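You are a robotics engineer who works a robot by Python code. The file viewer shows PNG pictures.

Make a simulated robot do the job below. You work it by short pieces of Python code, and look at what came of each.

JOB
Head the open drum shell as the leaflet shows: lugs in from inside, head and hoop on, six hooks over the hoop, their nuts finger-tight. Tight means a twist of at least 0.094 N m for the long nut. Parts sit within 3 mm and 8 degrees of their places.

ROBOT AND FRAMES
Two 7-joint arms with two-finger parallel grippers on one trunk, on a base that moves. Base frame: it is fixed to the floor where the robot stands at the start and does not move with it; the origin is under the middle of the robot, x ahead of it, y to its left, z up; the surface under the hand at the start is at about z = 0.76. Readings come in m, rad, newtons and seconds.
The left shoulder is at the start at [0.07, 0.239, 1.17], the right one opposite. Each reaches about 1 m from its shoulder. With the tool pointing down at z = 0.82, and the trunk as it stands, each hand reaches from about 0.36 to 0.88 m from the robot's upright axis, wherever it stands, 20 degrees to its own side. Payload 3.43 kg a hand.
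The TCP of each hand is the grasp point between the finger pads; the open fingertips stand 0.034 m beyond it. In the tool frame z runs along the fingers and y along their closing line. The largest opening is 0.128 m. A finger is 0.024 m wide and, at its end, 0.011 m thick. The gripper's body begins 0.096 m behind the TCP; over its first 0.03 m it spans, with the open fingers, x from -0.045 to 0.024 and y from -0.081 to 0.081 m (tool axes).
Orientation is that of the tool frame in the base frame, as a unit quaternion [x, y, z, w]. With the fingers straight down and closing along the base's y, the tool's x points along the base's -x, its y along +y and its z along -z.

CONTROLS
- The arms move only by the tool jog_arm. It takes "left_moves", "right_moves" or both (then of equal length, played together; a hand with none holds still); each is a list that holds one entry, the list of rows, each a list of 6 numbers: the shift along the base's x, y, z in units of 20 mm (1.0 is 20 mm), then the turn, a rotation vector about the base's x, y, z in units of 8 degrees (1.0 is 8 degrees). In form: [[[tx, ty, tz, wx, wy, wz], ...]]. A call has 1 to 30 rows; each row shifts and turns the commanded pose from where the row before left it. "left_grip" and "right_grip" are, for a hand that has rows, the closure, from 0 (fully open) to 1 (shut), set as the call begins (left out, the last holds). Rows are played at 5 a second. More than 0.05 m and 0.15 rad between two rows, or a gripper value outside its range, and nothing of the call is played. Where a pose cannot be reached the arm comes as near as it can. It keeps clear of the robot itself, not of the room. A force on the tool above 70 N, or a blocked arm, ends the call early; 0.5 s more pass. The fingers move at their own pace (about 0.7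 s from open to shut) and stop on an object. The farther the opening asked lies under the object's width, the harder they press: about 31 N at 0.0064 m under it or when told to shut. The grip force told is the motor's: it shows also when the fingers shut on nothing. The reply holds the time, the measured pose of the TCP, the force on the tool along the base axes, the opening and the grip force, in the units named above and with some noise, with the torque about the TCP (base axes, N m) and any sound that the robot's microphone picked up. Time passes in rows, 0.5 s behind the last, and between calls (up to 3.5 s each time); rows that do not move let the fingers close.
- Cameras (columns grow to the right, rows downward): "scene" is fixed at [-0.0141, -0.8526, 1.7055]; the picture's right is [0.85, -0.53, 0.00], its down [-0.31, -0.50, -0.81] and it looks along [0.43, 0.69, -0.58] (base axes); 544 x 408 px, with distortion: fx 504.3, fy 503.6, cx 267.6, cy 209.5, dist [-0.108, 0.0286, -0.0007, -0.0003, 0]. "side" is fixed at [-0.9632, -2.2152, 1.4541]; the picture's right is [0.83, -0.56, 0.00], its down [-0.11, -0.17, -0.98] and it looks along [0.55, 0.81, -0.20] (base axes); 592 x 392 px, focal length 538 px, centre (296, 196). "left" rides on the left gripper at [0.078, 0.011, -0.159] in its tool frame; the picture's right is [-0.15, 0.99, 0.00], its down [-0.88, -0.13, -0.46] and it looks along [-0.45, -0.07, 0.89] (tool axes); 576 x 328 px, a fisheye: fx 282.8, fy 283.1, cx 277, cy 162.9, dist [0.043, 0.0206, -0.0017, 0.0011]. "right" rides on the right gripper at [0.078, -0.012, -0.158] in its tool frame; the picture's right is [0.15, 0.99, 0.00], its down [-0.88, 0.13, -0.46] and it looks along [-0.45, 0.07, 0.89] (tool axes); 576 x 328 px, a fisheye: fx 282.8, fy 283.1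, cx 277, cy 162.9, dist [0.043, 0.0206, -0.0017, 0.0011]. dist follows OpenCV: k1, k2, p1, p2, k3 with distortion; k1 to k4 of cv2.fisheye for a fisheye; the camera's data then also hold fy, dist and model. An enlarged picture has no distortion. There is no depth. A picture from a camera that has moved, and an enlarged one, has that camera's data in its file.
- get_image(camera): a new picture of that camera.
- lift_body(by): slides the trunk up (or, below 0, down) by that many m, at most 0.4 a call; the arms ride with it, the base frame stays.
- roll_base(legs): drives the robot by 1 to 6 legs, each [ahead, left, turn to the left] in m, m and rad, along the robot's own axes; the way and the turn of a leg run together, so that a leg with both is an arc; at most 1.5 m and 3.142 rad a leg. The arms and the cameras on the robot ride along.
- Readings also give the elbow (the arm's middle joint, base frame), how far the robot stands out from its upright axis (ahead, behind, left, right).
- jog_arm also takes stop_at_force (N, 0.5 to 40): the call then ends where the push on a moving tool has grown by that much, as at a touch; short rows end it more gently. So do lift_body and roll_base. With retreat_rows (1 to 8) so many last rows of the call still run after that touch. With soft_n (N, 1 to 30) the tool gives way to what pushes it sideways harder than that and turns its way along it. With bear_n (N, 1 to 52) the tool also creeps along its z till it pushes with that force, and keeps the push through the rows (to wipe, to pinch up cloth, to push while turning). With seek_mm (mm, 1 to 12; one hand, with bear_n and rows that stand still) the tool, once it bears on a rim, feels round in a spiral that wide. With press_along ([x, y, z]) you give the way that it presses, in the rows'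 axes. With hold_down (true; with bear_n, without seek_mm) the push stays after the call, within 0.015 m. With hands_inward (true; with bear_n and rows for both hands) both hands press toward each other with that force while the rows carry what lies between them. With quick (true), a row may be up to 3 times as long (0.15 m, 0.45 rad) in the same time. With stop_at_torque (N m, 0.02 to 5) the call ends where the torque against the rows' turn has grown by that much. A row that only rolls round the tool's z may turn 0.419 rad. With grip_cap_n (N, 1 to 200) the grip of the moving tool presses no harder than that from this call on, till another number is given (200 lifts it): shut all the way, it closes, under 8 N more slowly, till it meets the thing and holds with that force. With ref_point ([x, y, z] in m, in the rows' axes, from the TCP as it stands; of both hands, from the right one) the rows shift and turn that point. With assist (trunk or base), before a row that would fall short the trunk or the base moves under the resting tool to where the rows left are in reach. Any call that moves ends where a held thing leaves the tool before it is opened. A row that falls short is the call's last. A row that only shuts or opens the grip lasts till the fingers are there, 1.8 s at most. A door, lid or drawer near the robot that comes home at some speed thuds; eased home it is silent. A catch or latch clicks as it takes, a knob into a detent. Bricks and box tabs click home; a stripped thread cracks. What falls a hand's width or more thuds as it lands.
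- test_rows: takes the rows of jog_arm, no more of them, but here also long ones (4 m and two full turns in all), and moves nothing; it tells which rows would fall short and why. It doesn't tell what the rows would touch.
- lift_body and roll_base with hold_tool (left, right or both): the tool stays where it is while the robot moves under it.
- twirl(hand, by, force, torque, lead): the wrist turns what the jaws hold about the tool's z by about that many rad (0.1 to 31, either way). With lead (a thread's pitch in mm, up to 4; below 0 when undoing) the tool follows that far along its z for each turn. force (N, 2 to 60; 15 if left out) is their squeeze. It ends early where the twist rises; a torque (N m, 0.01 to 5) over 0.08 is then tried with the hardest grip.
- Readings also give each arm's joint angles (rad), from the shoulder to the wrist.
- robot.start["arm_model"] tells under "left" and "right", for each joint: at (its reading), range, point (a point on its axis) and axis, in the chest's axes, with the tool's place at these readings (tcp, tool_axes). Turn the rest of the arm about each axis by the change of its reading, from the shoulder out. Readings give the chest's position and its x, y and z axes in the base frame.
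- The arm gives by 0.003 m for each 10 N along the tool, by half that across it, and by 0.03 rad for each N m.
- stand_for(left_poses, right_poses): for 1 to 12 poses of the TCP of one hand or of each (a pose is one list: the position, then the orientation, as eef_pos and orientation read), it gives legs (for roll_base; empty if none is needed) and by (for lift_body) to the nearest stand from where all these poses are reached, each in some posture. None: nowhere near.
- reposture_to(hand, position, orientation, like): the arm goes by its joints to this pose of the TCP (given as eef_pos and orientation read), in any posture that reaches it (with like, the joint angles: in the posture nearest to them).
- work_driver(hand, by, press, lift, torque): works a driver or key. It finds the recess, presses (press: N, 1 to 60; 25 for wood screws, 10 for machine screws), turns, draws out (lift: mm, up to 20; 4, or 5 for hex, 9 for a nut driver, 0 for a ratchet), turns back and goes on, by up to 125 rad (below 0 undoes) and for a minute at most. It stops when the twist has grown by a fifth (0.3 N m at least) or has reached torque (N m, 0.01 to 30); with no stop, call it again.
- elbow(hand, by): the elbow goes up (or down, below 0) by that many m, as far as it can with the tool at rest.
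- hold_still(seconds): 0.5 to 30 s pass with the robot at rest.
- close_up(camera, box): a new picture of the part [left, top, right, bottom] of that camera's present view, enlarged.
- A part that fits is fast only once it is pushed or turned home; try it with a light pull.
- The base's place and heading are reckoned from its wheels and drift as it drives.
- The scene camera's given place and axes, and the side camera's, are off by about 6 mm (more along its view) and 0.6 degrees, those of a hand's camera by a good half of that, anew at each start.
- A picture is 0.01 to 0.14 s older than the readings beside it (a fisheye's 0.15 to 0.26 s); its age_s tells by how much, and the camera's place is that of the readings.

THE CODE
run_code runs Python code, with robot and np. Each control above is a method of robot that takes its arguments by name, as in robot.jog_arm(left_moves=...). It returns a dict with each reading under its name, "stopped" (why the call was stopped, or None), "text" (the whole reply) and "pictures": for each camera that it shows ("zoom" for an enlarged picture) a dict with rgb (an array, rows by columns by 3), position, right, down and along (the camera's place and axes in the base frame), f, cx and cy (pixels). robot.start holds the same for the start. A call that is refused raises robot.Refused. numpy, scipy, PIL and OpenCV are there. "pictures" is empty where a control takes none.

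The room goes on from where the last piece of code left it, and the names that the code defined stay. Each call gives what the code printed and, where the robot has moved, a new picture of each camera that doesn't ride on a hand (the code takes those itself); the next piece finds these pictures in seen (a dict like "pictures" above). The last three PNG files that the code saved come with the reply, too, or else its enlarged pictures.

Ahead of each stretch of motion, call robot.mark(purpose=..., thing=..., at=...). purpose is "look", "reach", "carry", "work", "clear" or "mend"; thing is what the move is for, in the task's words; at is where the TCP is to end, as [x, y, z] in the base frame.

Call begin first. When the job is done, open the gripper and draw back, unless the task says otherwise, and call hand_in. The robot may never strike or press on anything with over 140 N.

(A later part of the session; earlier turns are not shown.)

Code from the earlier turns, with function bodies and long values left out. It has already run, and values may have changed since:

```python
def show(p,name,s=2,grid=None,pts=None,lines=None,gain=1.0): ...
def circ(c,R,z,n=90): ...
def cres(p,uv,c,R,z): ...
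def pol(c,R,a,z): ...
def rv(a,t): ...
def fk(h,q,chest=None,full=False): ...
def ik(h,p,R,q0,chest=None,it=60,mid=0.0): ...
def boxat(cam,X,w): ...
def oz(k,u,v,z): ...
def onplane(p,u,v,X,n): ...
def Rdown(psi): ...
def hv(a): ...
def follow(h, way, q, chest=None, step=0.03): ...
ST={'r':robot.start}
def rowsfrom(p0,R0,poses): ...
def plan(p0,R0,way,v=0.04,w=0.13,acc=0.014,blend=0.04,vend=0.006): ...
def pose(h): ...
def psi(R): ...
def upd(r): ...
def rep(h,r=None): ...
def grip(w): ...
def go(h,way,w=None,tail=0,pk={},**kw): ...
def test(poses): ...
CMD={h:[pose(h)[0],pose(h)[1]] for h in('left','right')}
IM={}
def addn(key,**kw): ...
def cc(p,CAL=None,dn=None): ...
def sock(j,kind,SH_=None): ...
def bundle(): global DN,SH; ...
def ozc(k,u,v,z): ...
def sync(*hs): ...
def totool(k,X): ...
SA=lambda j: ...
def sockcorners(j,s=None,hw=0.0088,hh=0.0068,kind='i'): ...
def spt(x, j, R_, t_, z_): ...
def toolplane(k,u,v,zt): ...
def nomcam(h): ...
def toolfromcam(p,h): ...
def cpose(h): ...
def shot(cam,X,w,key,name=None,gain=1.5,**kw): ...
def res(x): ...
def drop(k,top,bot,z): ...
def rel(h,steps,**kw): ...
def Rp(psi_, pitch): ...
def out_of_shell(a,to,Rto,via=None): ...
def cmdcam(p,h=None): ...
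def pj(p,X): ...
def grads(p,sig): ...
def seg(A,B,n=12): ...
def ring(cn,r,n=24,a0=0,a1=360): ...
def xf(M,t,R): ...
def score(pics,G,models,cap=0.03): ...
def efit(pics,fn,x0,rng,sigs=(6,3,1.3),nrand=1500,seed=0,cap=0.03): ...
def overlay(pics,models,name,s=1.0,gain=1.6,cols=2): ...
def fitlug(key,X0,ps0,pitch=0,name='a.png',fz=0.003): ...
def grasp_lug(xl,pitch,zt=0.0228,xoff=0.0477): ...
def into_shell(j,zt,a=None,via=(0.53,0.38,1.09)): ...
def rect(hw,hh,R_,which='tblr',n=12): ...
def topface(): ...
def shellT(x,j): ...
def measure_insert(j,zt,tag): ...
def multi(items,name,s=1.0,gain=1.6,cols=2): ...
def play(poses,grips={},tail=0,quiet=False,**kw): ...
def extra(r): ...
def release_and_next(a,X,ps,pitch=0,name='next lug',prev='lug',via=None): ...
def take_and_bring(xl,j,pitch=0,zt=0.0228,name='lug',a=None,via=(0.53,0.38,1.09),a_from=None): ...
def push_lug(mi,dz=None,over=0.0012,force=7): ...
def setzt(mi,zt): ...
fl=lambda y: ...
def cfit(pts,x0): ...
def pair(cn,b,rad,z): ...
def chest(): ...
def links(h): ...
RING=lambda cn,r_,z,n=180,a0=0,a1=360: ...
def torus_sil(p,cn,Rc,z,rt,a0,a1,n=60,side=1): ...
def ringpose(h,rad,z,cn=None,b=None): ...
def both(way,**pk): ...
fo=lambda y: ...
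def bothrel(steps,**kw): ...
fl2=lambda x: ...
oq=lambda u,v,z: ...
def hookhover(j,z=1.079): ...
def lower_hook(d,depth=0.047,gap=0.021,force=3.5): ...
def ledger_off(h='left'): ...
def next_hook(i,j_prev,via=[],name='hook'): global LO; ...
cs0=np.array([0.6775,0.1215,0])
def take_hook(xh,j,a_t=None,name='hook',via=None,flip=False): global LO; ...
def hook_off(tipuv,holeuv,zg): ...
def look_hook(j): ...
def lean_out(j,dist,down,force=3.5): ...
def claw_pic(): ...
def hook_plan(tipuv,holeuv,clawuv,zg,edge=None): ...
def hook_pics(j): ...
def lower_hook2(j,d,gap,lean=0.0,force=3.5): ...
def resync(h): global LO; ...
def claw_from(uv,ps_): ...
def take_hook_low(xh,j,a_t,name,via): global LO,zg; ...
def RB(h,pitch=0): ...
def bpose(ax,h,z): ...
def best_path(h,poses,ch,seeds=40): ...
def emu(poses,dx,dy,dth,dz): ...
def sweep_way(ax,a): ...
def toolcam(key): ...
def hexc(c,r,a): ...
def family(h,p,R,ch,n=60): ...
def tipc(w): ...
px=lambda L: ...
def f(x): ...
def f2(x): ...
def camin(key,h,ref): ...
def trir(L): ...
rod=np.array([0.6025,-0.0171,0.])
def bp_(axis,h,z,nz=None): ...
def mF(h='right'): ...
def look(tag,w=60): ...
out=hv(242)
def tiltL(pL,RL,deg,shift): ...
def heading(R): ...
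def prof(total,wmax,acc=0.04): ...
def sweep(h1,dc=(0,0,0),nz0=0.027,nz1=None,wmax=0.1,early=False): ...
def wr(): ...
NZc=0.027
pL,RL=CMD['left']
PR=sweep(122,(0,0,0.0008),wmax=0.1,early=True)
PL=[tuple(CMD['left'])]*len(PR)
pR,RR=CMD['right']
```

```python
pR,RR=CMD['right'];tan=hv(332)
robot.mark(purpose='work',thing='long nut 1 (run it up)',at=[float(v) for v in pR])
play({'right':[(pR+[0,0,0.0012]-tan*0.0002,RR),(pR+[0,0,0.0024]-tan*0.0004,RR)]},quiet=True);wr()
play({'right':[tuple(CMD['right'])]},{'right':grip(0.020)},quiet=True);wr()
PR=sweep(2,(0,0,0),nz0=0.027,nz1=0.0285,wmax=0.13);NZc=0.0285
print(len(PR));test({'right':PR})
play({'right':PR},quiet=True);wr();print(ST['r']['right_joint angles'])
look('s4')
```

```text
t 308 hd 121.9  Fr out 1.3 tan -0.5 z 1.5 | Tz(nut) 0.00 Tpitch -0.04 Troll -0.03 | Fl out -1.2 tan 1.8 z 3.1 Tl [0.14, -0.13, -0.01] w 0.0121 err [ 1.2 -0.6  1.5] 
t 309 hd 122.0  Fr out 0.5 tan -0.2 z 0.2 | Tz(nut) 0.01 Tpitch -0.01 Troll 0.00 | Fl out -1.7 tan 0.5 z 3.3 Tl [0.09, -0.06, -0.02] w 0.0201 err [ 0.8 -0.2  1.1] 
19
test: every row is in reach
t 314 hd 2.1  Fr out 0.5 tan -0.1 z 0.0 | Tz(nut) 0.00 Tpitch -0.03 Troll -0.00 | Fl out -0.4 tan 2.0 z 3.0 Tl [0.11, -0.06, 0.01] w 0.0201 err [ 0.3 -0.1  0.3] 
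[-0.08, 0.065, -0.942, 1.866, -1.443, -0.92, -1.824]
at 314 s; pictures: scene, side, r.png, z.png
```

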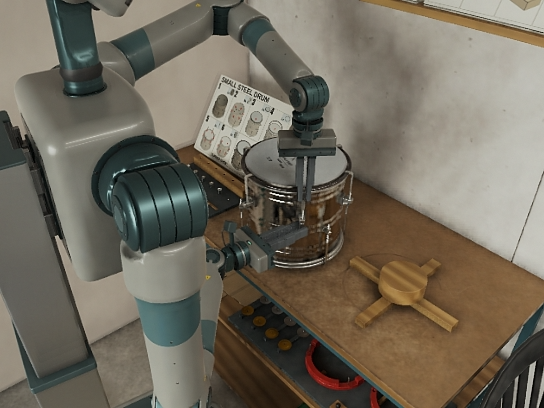

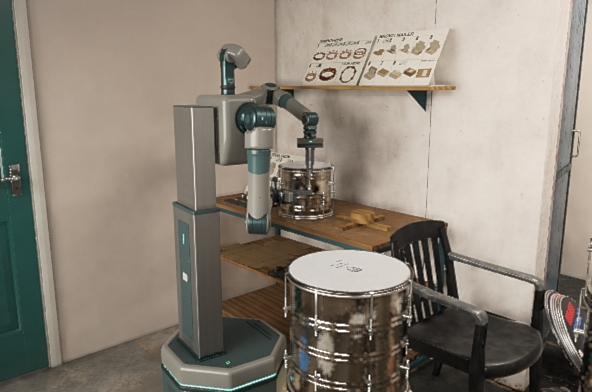

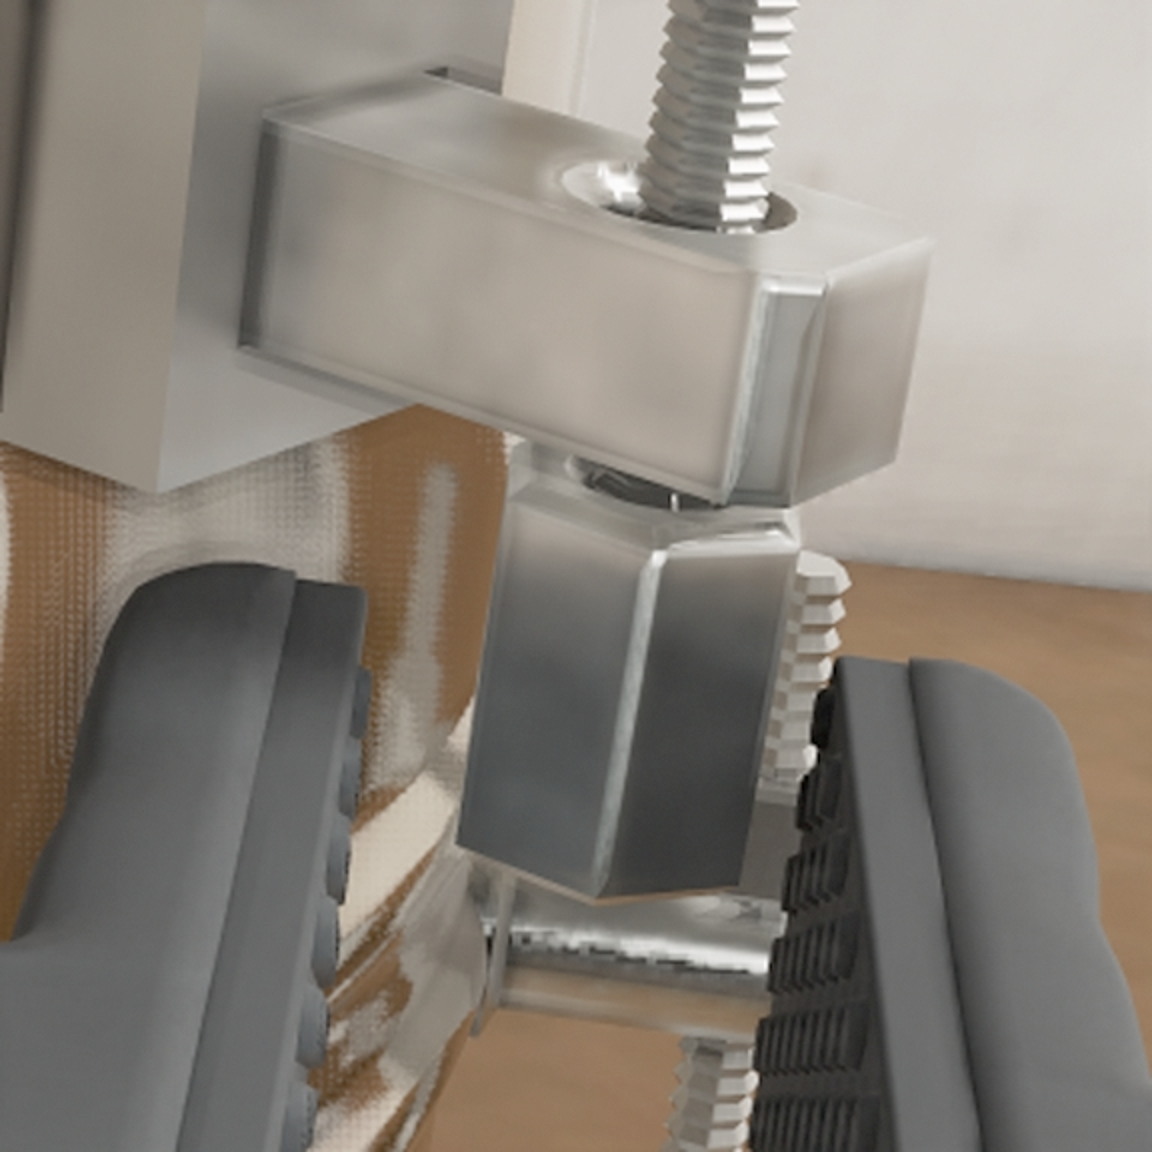

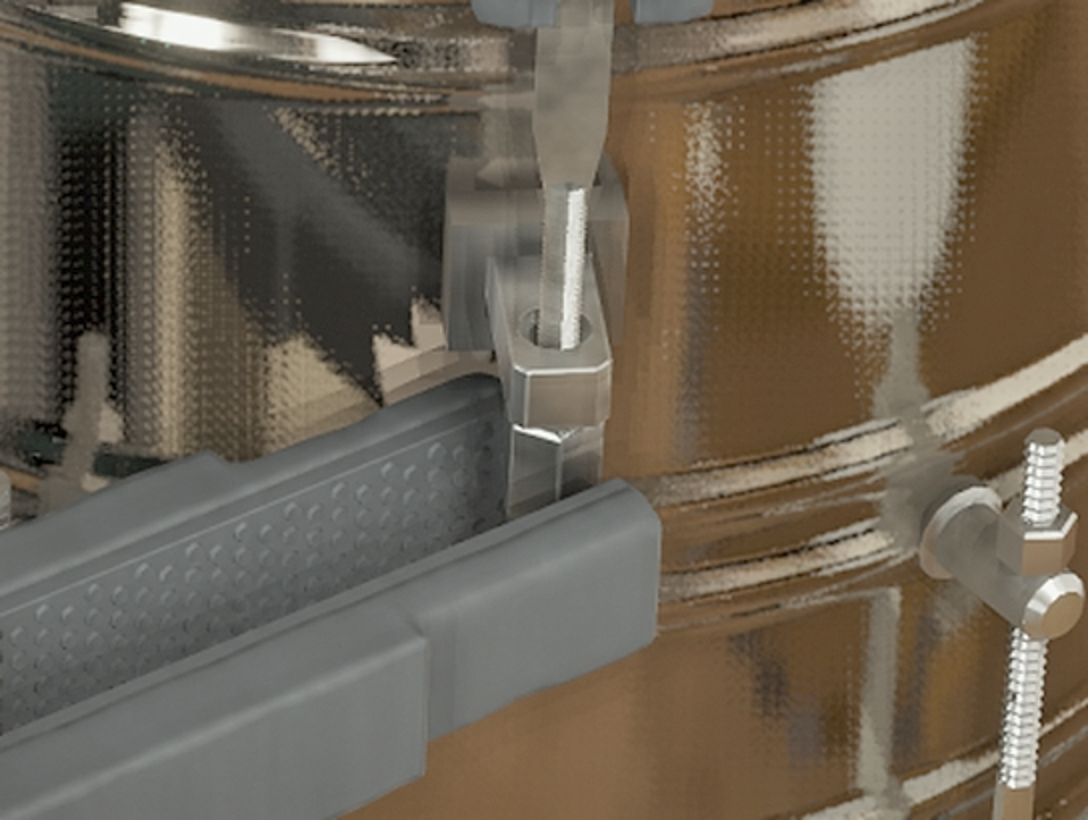

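```python
def fwd(h1=122,dc=(0,0,0.00033),wmax=0.13,tq=0.15,w=0.009,tail=0,shift=None):
    p,R=CMD['right']
    if shift is not None: p=p+shift
    play({'right':[(p,R)]},{'right':grip(w)},quiet=True)
    PR=sweep(h1,dc,nz0=NZc,wmax=wmax)
    r=play({'right':PR},quiet=True,tail=tail,stop_at_torque=tq);wr();return r
def back(h1=2,dc=(0,0,0),wmax=0.14,nz1=None):
    global NZc
    PR=[tuple(CMD['right'])]+sweep(h1,dc,nz0=NZc,nz1=nz1,wmax=wmax)
    if nz1: NZc=nz1
    return play({'right':PR},{'right':grip(0.020)},quiet=True)
r=fwd(shift=out*0.0006)
shot('right',np.r_[rod[:2],0.927],60,'s5r')
if not r['stopped']:
    back();wr();shot('right',np.r_[rod[:2],0.927],60,'s6r')
    r=fwd();shot('right',np.r_[rod[:2],0.927],60,'s7r')
    multi([cc(IM[k]) for k in('s2r','s5r','s7r','s6r')],'r.png',s=1.0,gain=1.4)
else: show(cc(IM['s5r']),'r.png',gain=1.4)
shot('scene',np.r_[cs0[:2],1.0],150,'dr','z.png')
```

```text
t 320 hd 122.0  Fr out -1.8 tan 0.6 z 1.8 | Tz(nut) -0.01 Tpitch 0.01 Troll 0.03 | Fl out 0.1 tan 1.5 z 2.0 Tl [0.09, -0.12, -0.01] w 0.0124 err [1.3 0.  1.3] 
t 324 hd 2.0  Fr out -0.7 tan -0.5 z 0.5 | Tz(nut) -0.04 Tpitch -0.04 Troll 0.01 | Fl out -0.1 tan 0.5 z 2.2 Tl [0.12, -0.1, 0.01] w 0.0206 err [0.8 0.3 1.9] 
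t 329 hd 121.6  Fr out -0.9 tan -0.4 z 2.3 | Tz(nut) 0.01 Tpitch -0.15 Troll -0.01 | Fl out -0.4 tan 0.6 z 2.4 Tl [0.09, -0.1, 0.0] w 0.0123 err [1.  0.6 1.1]
at 329 s; pictures: scene, side, r.png, z.png
```

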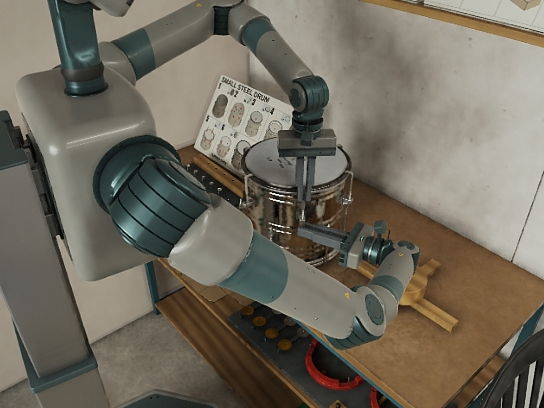

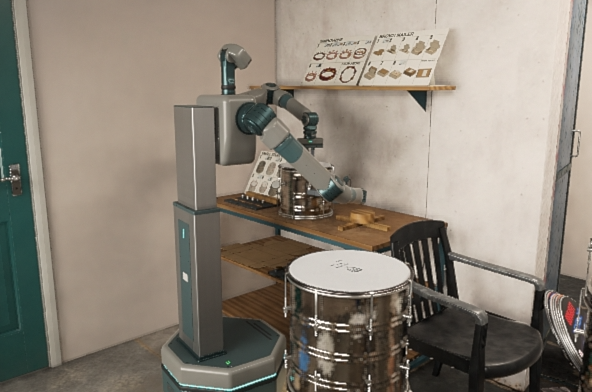

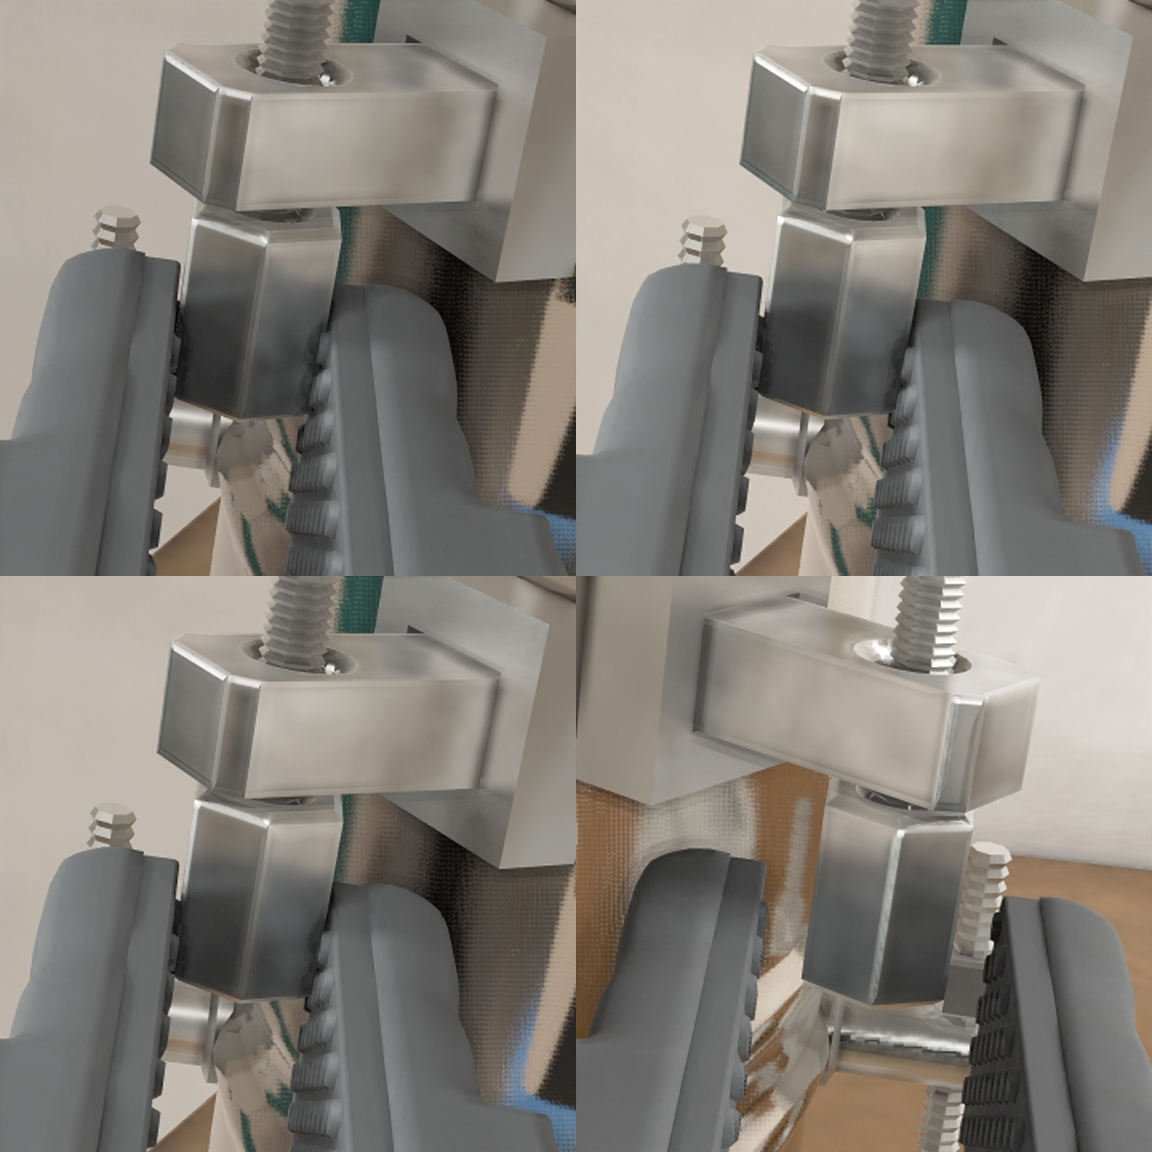

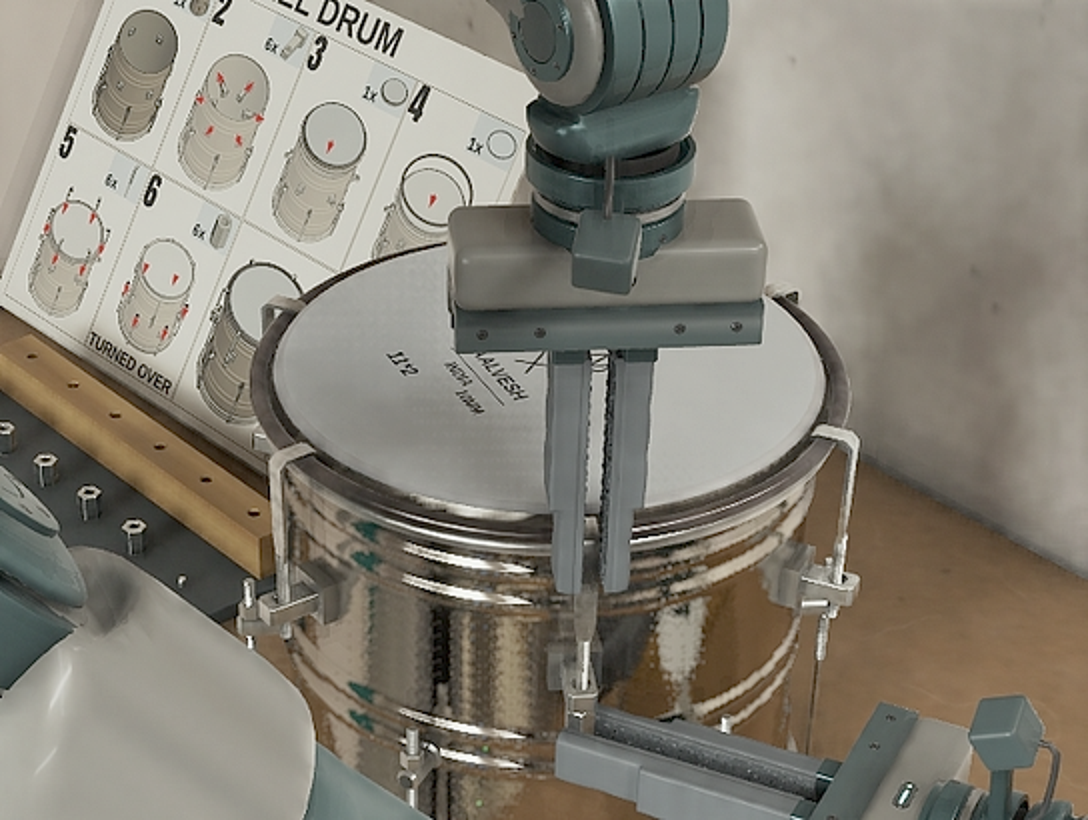

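```python
keys=['s7r']
for k in range(2):
    back()
    r=fwd(dc=(0,0,0.0006),wmax=0.11,tq=0.13,tail=2);shot('right',np.r_[rod[:2],0.927],60,'s8r%d'%k);keys.append('s8r%d'%k)
    if r['stopped']: break
multi([cc(IM[k]) for k in keys],'r.png',s=1.0,gain=1.4)
shot('scene',np.r_[cs0[:2],1.0],150,'dr1','z.png');print(CMD['right'][0])
```

```text
t 339 hd 121.9  Fr out 0.6 tan -0.4 z 3.4 | Tz(nut) -0.01 Tpitch -0.05 Troll 0.02 | Fl out 0.6 tan 0.6 z 1.1 Tl [0.12, -0.06, 0.01] w 0.0126 err [ 1.1 -0.8 -1. ] 
t 350 hd 121.9  Fr out -0.9 tan 0.1 z 1.6 | Tz(nut) -0.01 Tpitch -0.10 Troll 0.07 | Fl out 0.4 tan -0.6 z 1.4 Tl [0.08, -0.04, 0.04] w 0.0122 err [-0.1  0.  -0.7] 
[ 0.6148 -0.0434  0.9142]
at 350 s; pictures: scene, side, r.png, z.png
```

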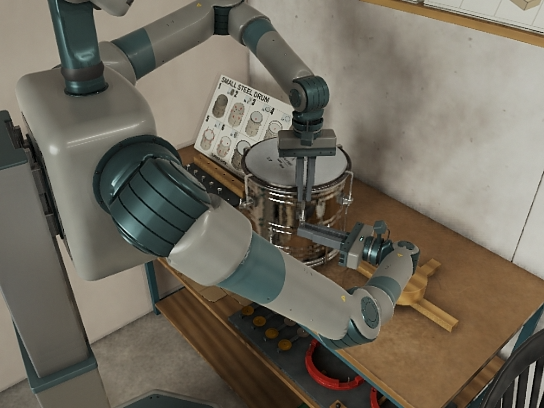

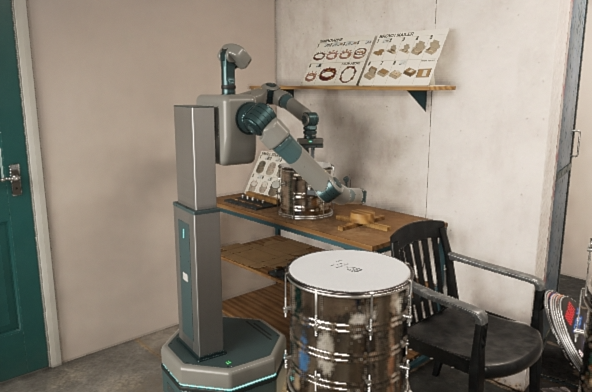

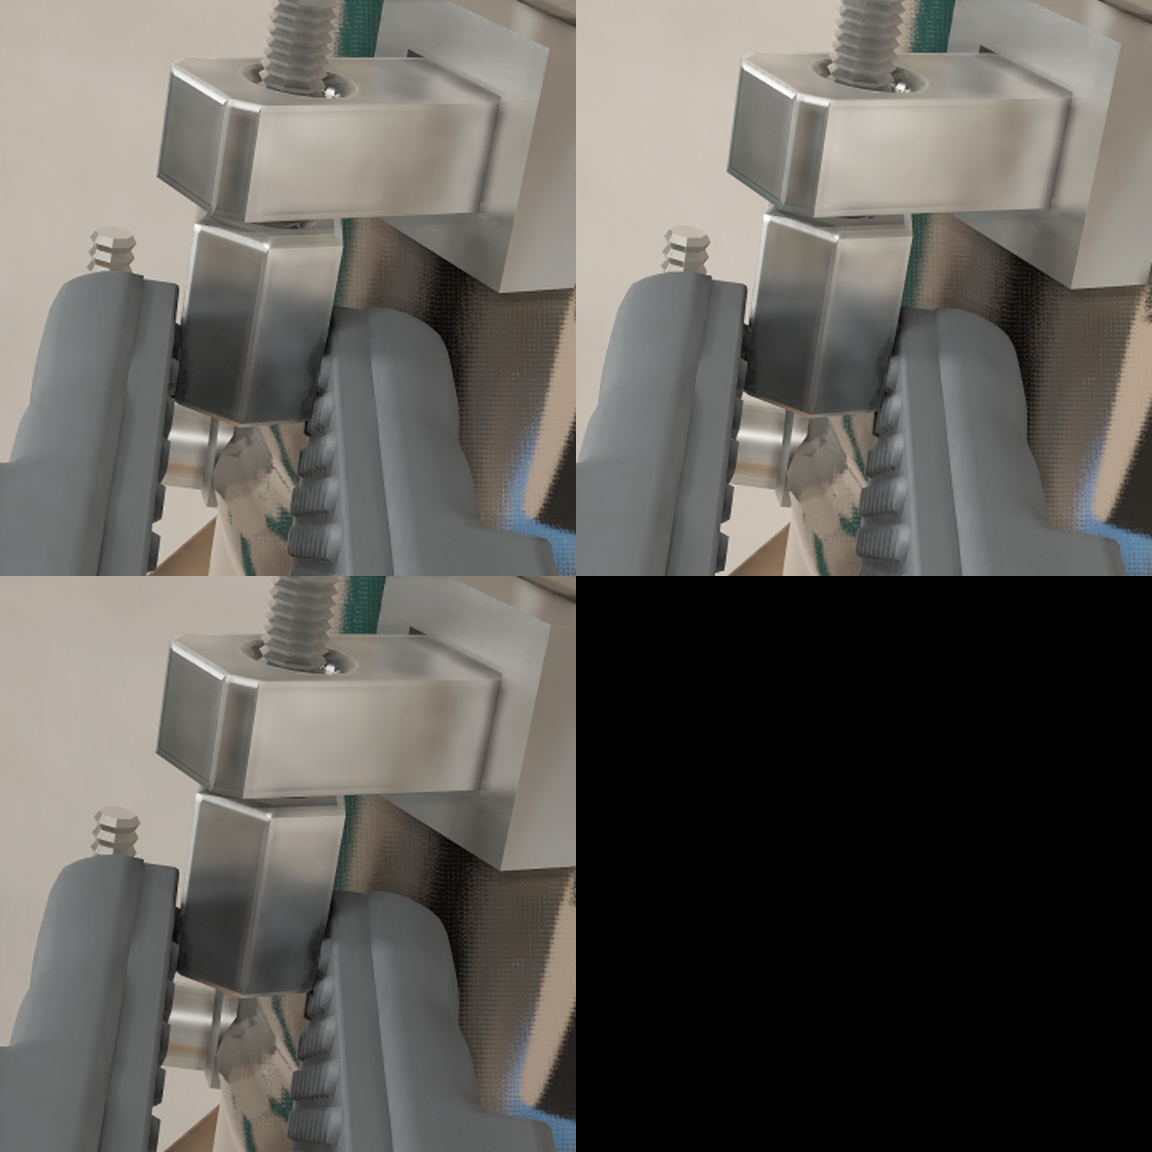

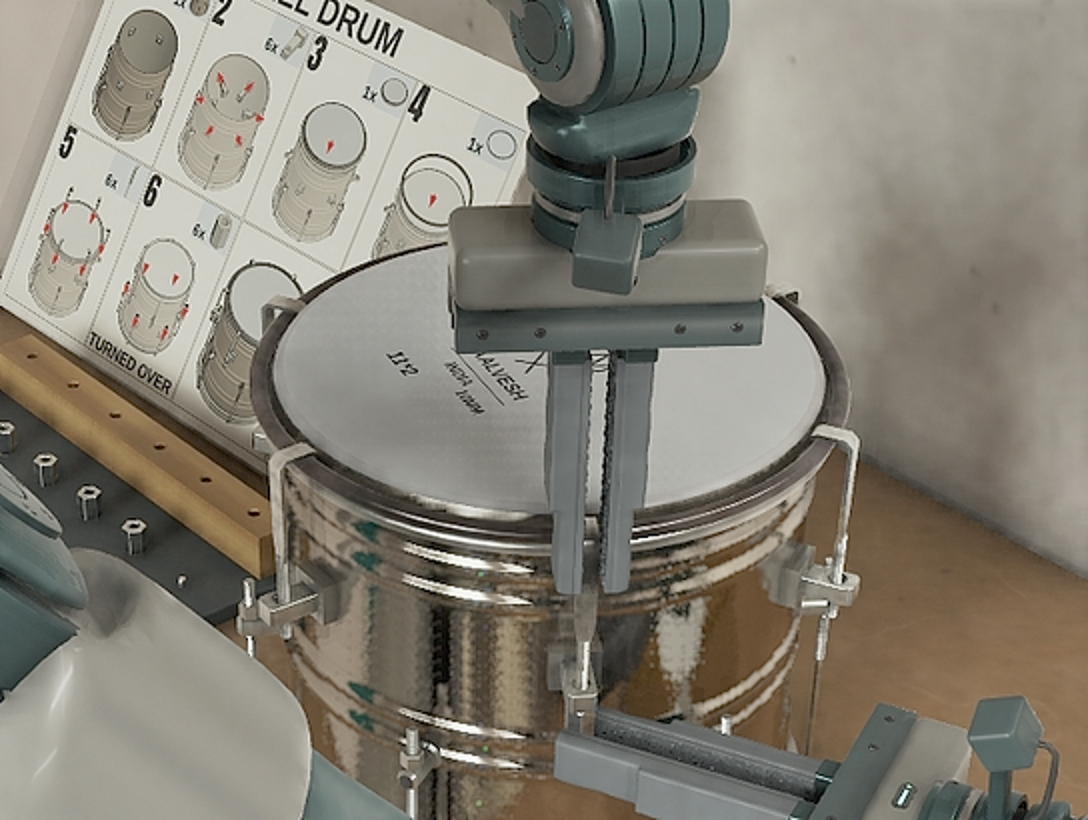

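```python
keys=['s8r1']
for k in range(2):
    back(dc=(0,0,0.0008 if k==0 else 0))
    r=fwd(dc=(0,0,0.0004),wmax=0.10,tq=0.13,tail=2);shot('right',np.r_[rod[:2],0.927],60,'s9r%d'%k);keys.append('s9r%d'%k)
    if r['stopped']: print(r['text']);break
multi([cc(IM[k]) for k in keys],'r.png',s=1.0,gain=1.4)
shot('scene',np.r_[cs0[:2],1.0],150,'dr2','z.png');print(CMD['right'][0])
```

```text
t 360 hd 121.7  Fr out -0.6 tan -0.1 z 3.5 | Tz(nut) 0.00 Tpitch -0.10 Troll 0.09 | Fl out 0.6 tan 0.0 z 0.6 Tl [0.05, -0.12, -0.01] w 0.0126 err [ 0.8  0.2 -0.7] 
t 371 hd 121.7  Fr out -0.3 tan -0.9 z 2.0 | Tz(nut) -0.02 Tpitch -0.00 Troll 0.02 | Fl out -0.0 tan 1.2 z 0.8 Tl [0.04, -0.17, 0.02] w 0.0125 err [ 0.7  0.1 -1.4] 
[ 0.6148 -0.0434  0.9158]
at 371 s; pictures: scene, side, r.png, z.png
```

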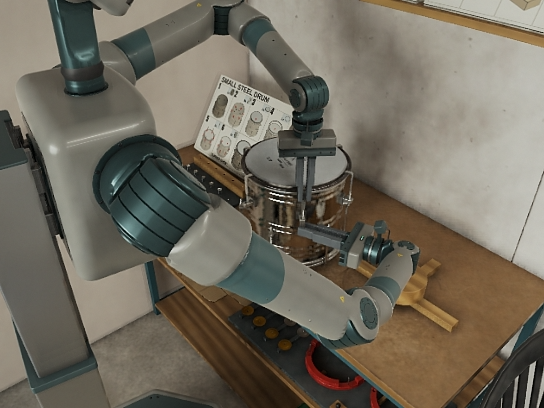

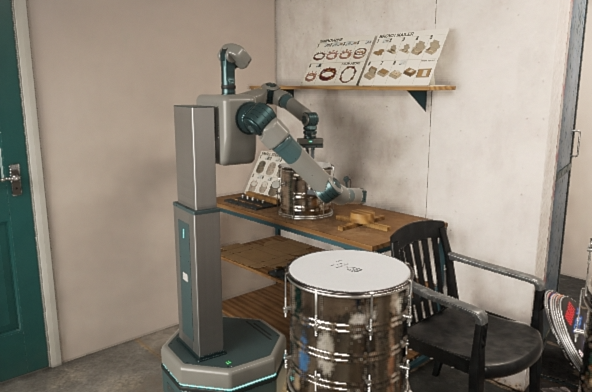

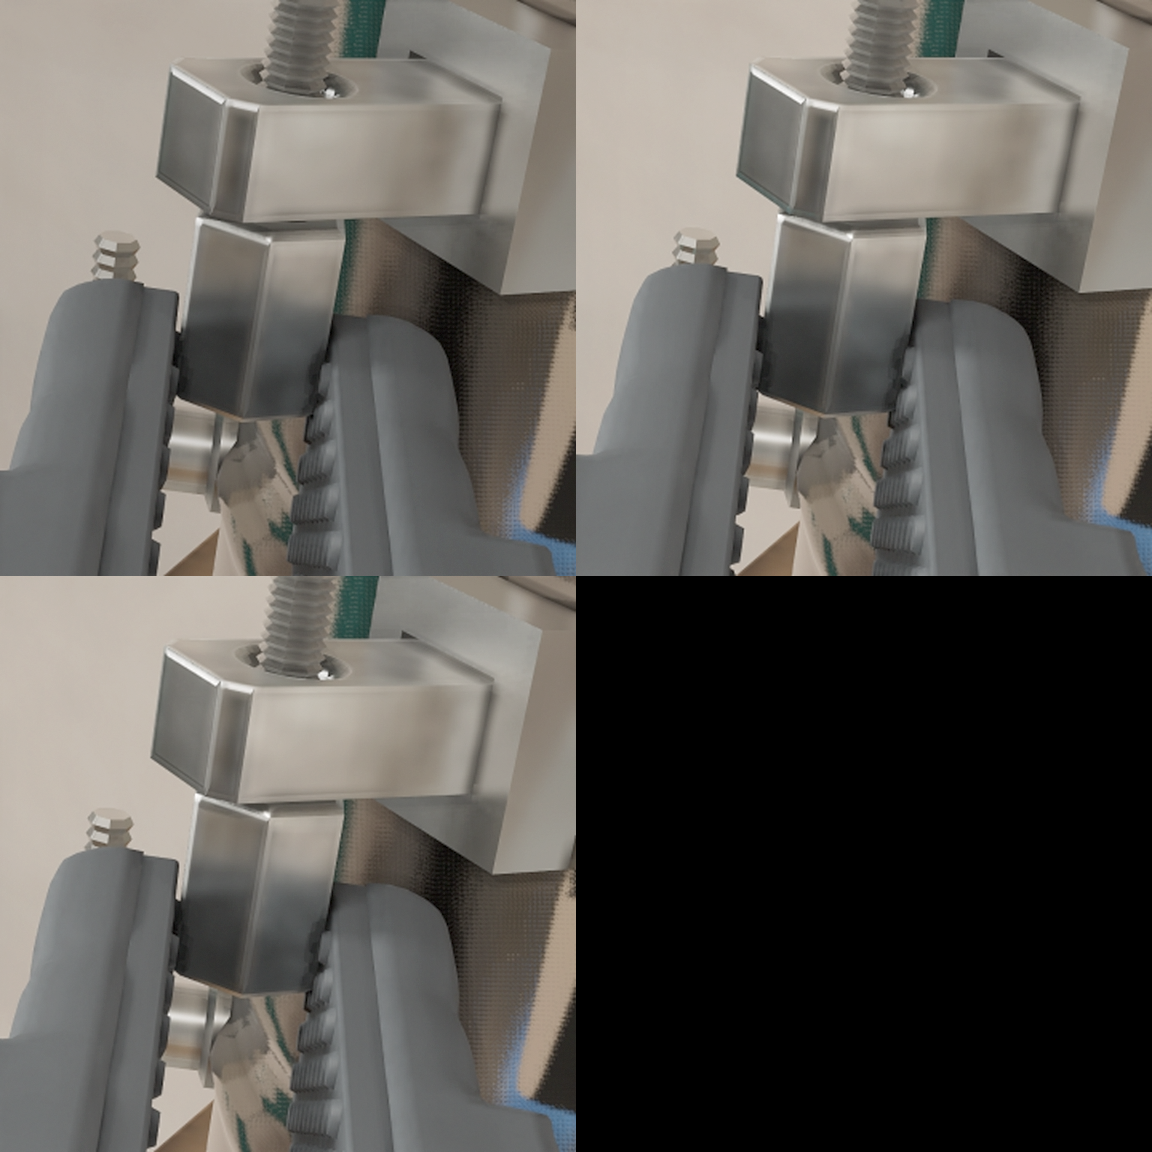

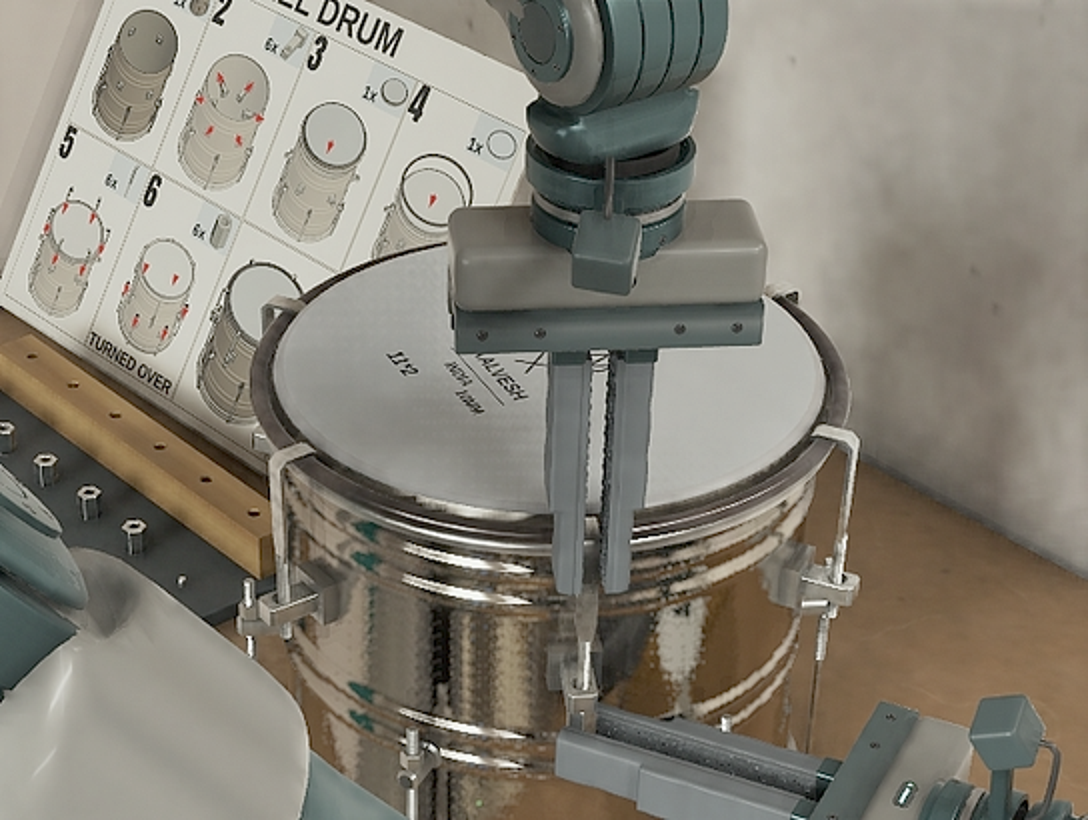

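```python
keys=['s9r1']
for k in range(2):
    back()
    r=fwd(dc=(0,0,0.0004),wmax=0.08 if k==0 else 0.07,tq=0.12,tail=0);shot('right',np.r_[rod[:2],0.927],60,'s10r%d'%k);keys.append('s10r%d'%k)
    if r['stopped']: print(r['text']);break
multi([cc(IM[k]) for k in keys],'r.png',s=1.0,gain=1.4)
shot('scene',np.r_[cs0[:2],1.0],150,'dr3','z.png');print(CMD['right'][0])
```

```text
t 382 hd 121.8  Fr out 0.6 tan -0.6 z 1.8 | Tz(nut) 0.03 Tpitch -0.08 Troll -0.06 | Fl out -0.1 tan 2.3 z 0.1 Tl [0.0, -0.11, -0.03] w 0.0125 err [ 0.7 -0.5 -1.4] 
t 395 hd 121.6  Fr out 1.7 tan -1.6 z -0.2 | Tz(nut) -0.05 Tpitch -0.01 Troll -0.02 | Fl out -0.5 tan 1.4 z 0.2 Tl [0.05, -0.22, 0.0] w 0.0124 err [ 2.6 -0.4 -2.8] 
[ 0.6148 -0.0434  0.9166]
at 395 s; pictures: scene, side, r.png, z.png
```

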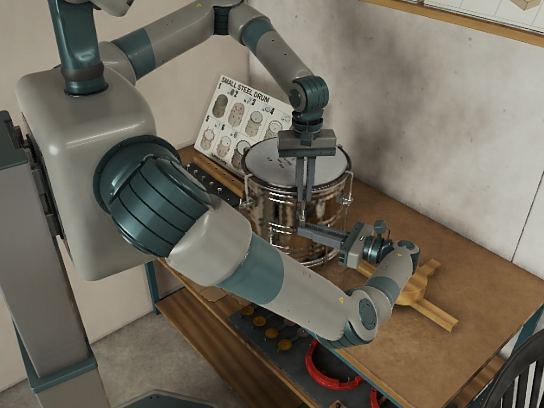

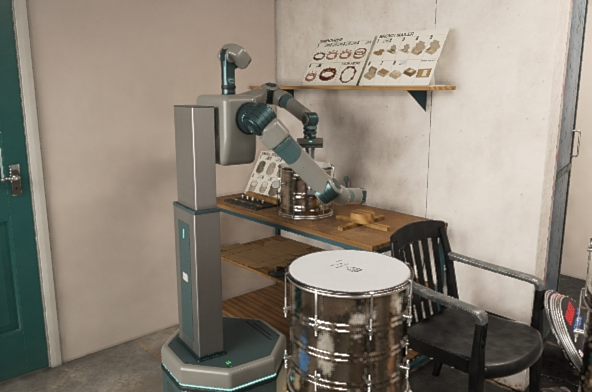

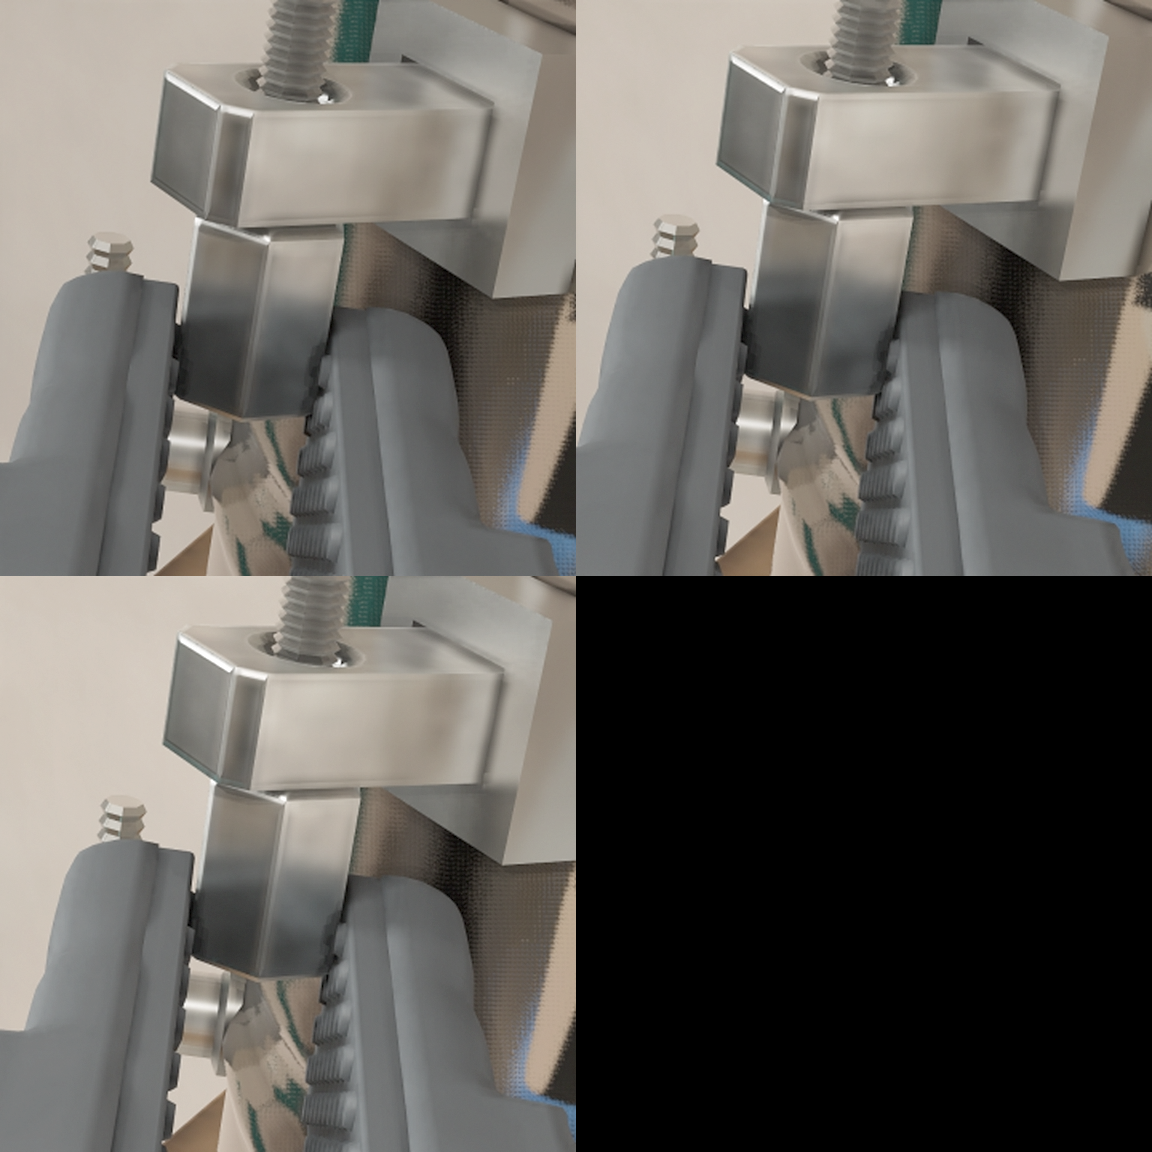

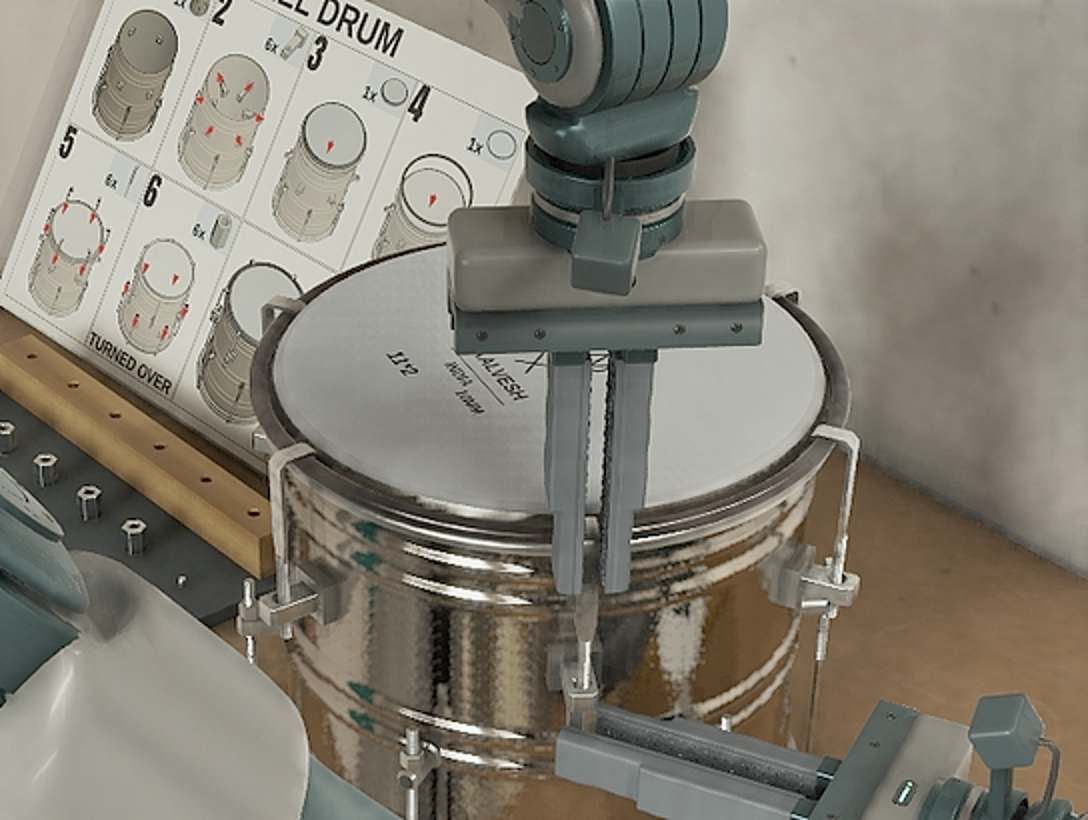

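```python
keys=['s10r1']
back(dc=out*0.0013-tan*0.0008);wr()
shot('right',np.r_[rod[:2],0.927],60,'s11a');keys.append('s11a')
r=fwd(dc=(0,0,0.0003),wmax=0.07,tq=0.12,tail=0);shot('right',np.r_[rod[:2],0.927],60,'s11b');keys.append('s11b')
if r['stopped']: print(r['text'])
multi([cc(IM[k]) for k in keys],'r.png',s=1.0,gain=1.4)
shot('scene',np.r_[cs0[:2],1.0],150,'dr4','z.png');print(CMD['right'][0],ST['r']['right_joint angles'],ST['r']['right_elbow'])
```

```text
t 400 hd 1.9  Fr out 0.3 tan -0.6 z -0.9 | Tz(nut) -0.00 Tpitch 0.03 Troll -0.01 | Fl out 0.2 tan 1.1 z 0.5 Tl [0.02, -0.03, 0.02] w 0.0205 err [ 1.4  1.  -2.5] 
t 407 hd 121.4  Fr out -2.0 tan 0.8 z 1.1 | Tz(nut) -0.02 Tpitch -0.10 Troll 0.03 | Fl out 1.4 tan 0.1 z 0.2 Tl [0.06, 0.02, 0.0] w 0.0126 err [ 2.1 -1.1 -2.4] 
[ 0.6134 -0.0442  0.9169] [0.695, 0.251, -0.841, 0.984, -0.922, 1.627, -1.751] [0.4397, -0.3815, 0.9996]
at 407 s; pictures: scene, side, r.png, z.png
```

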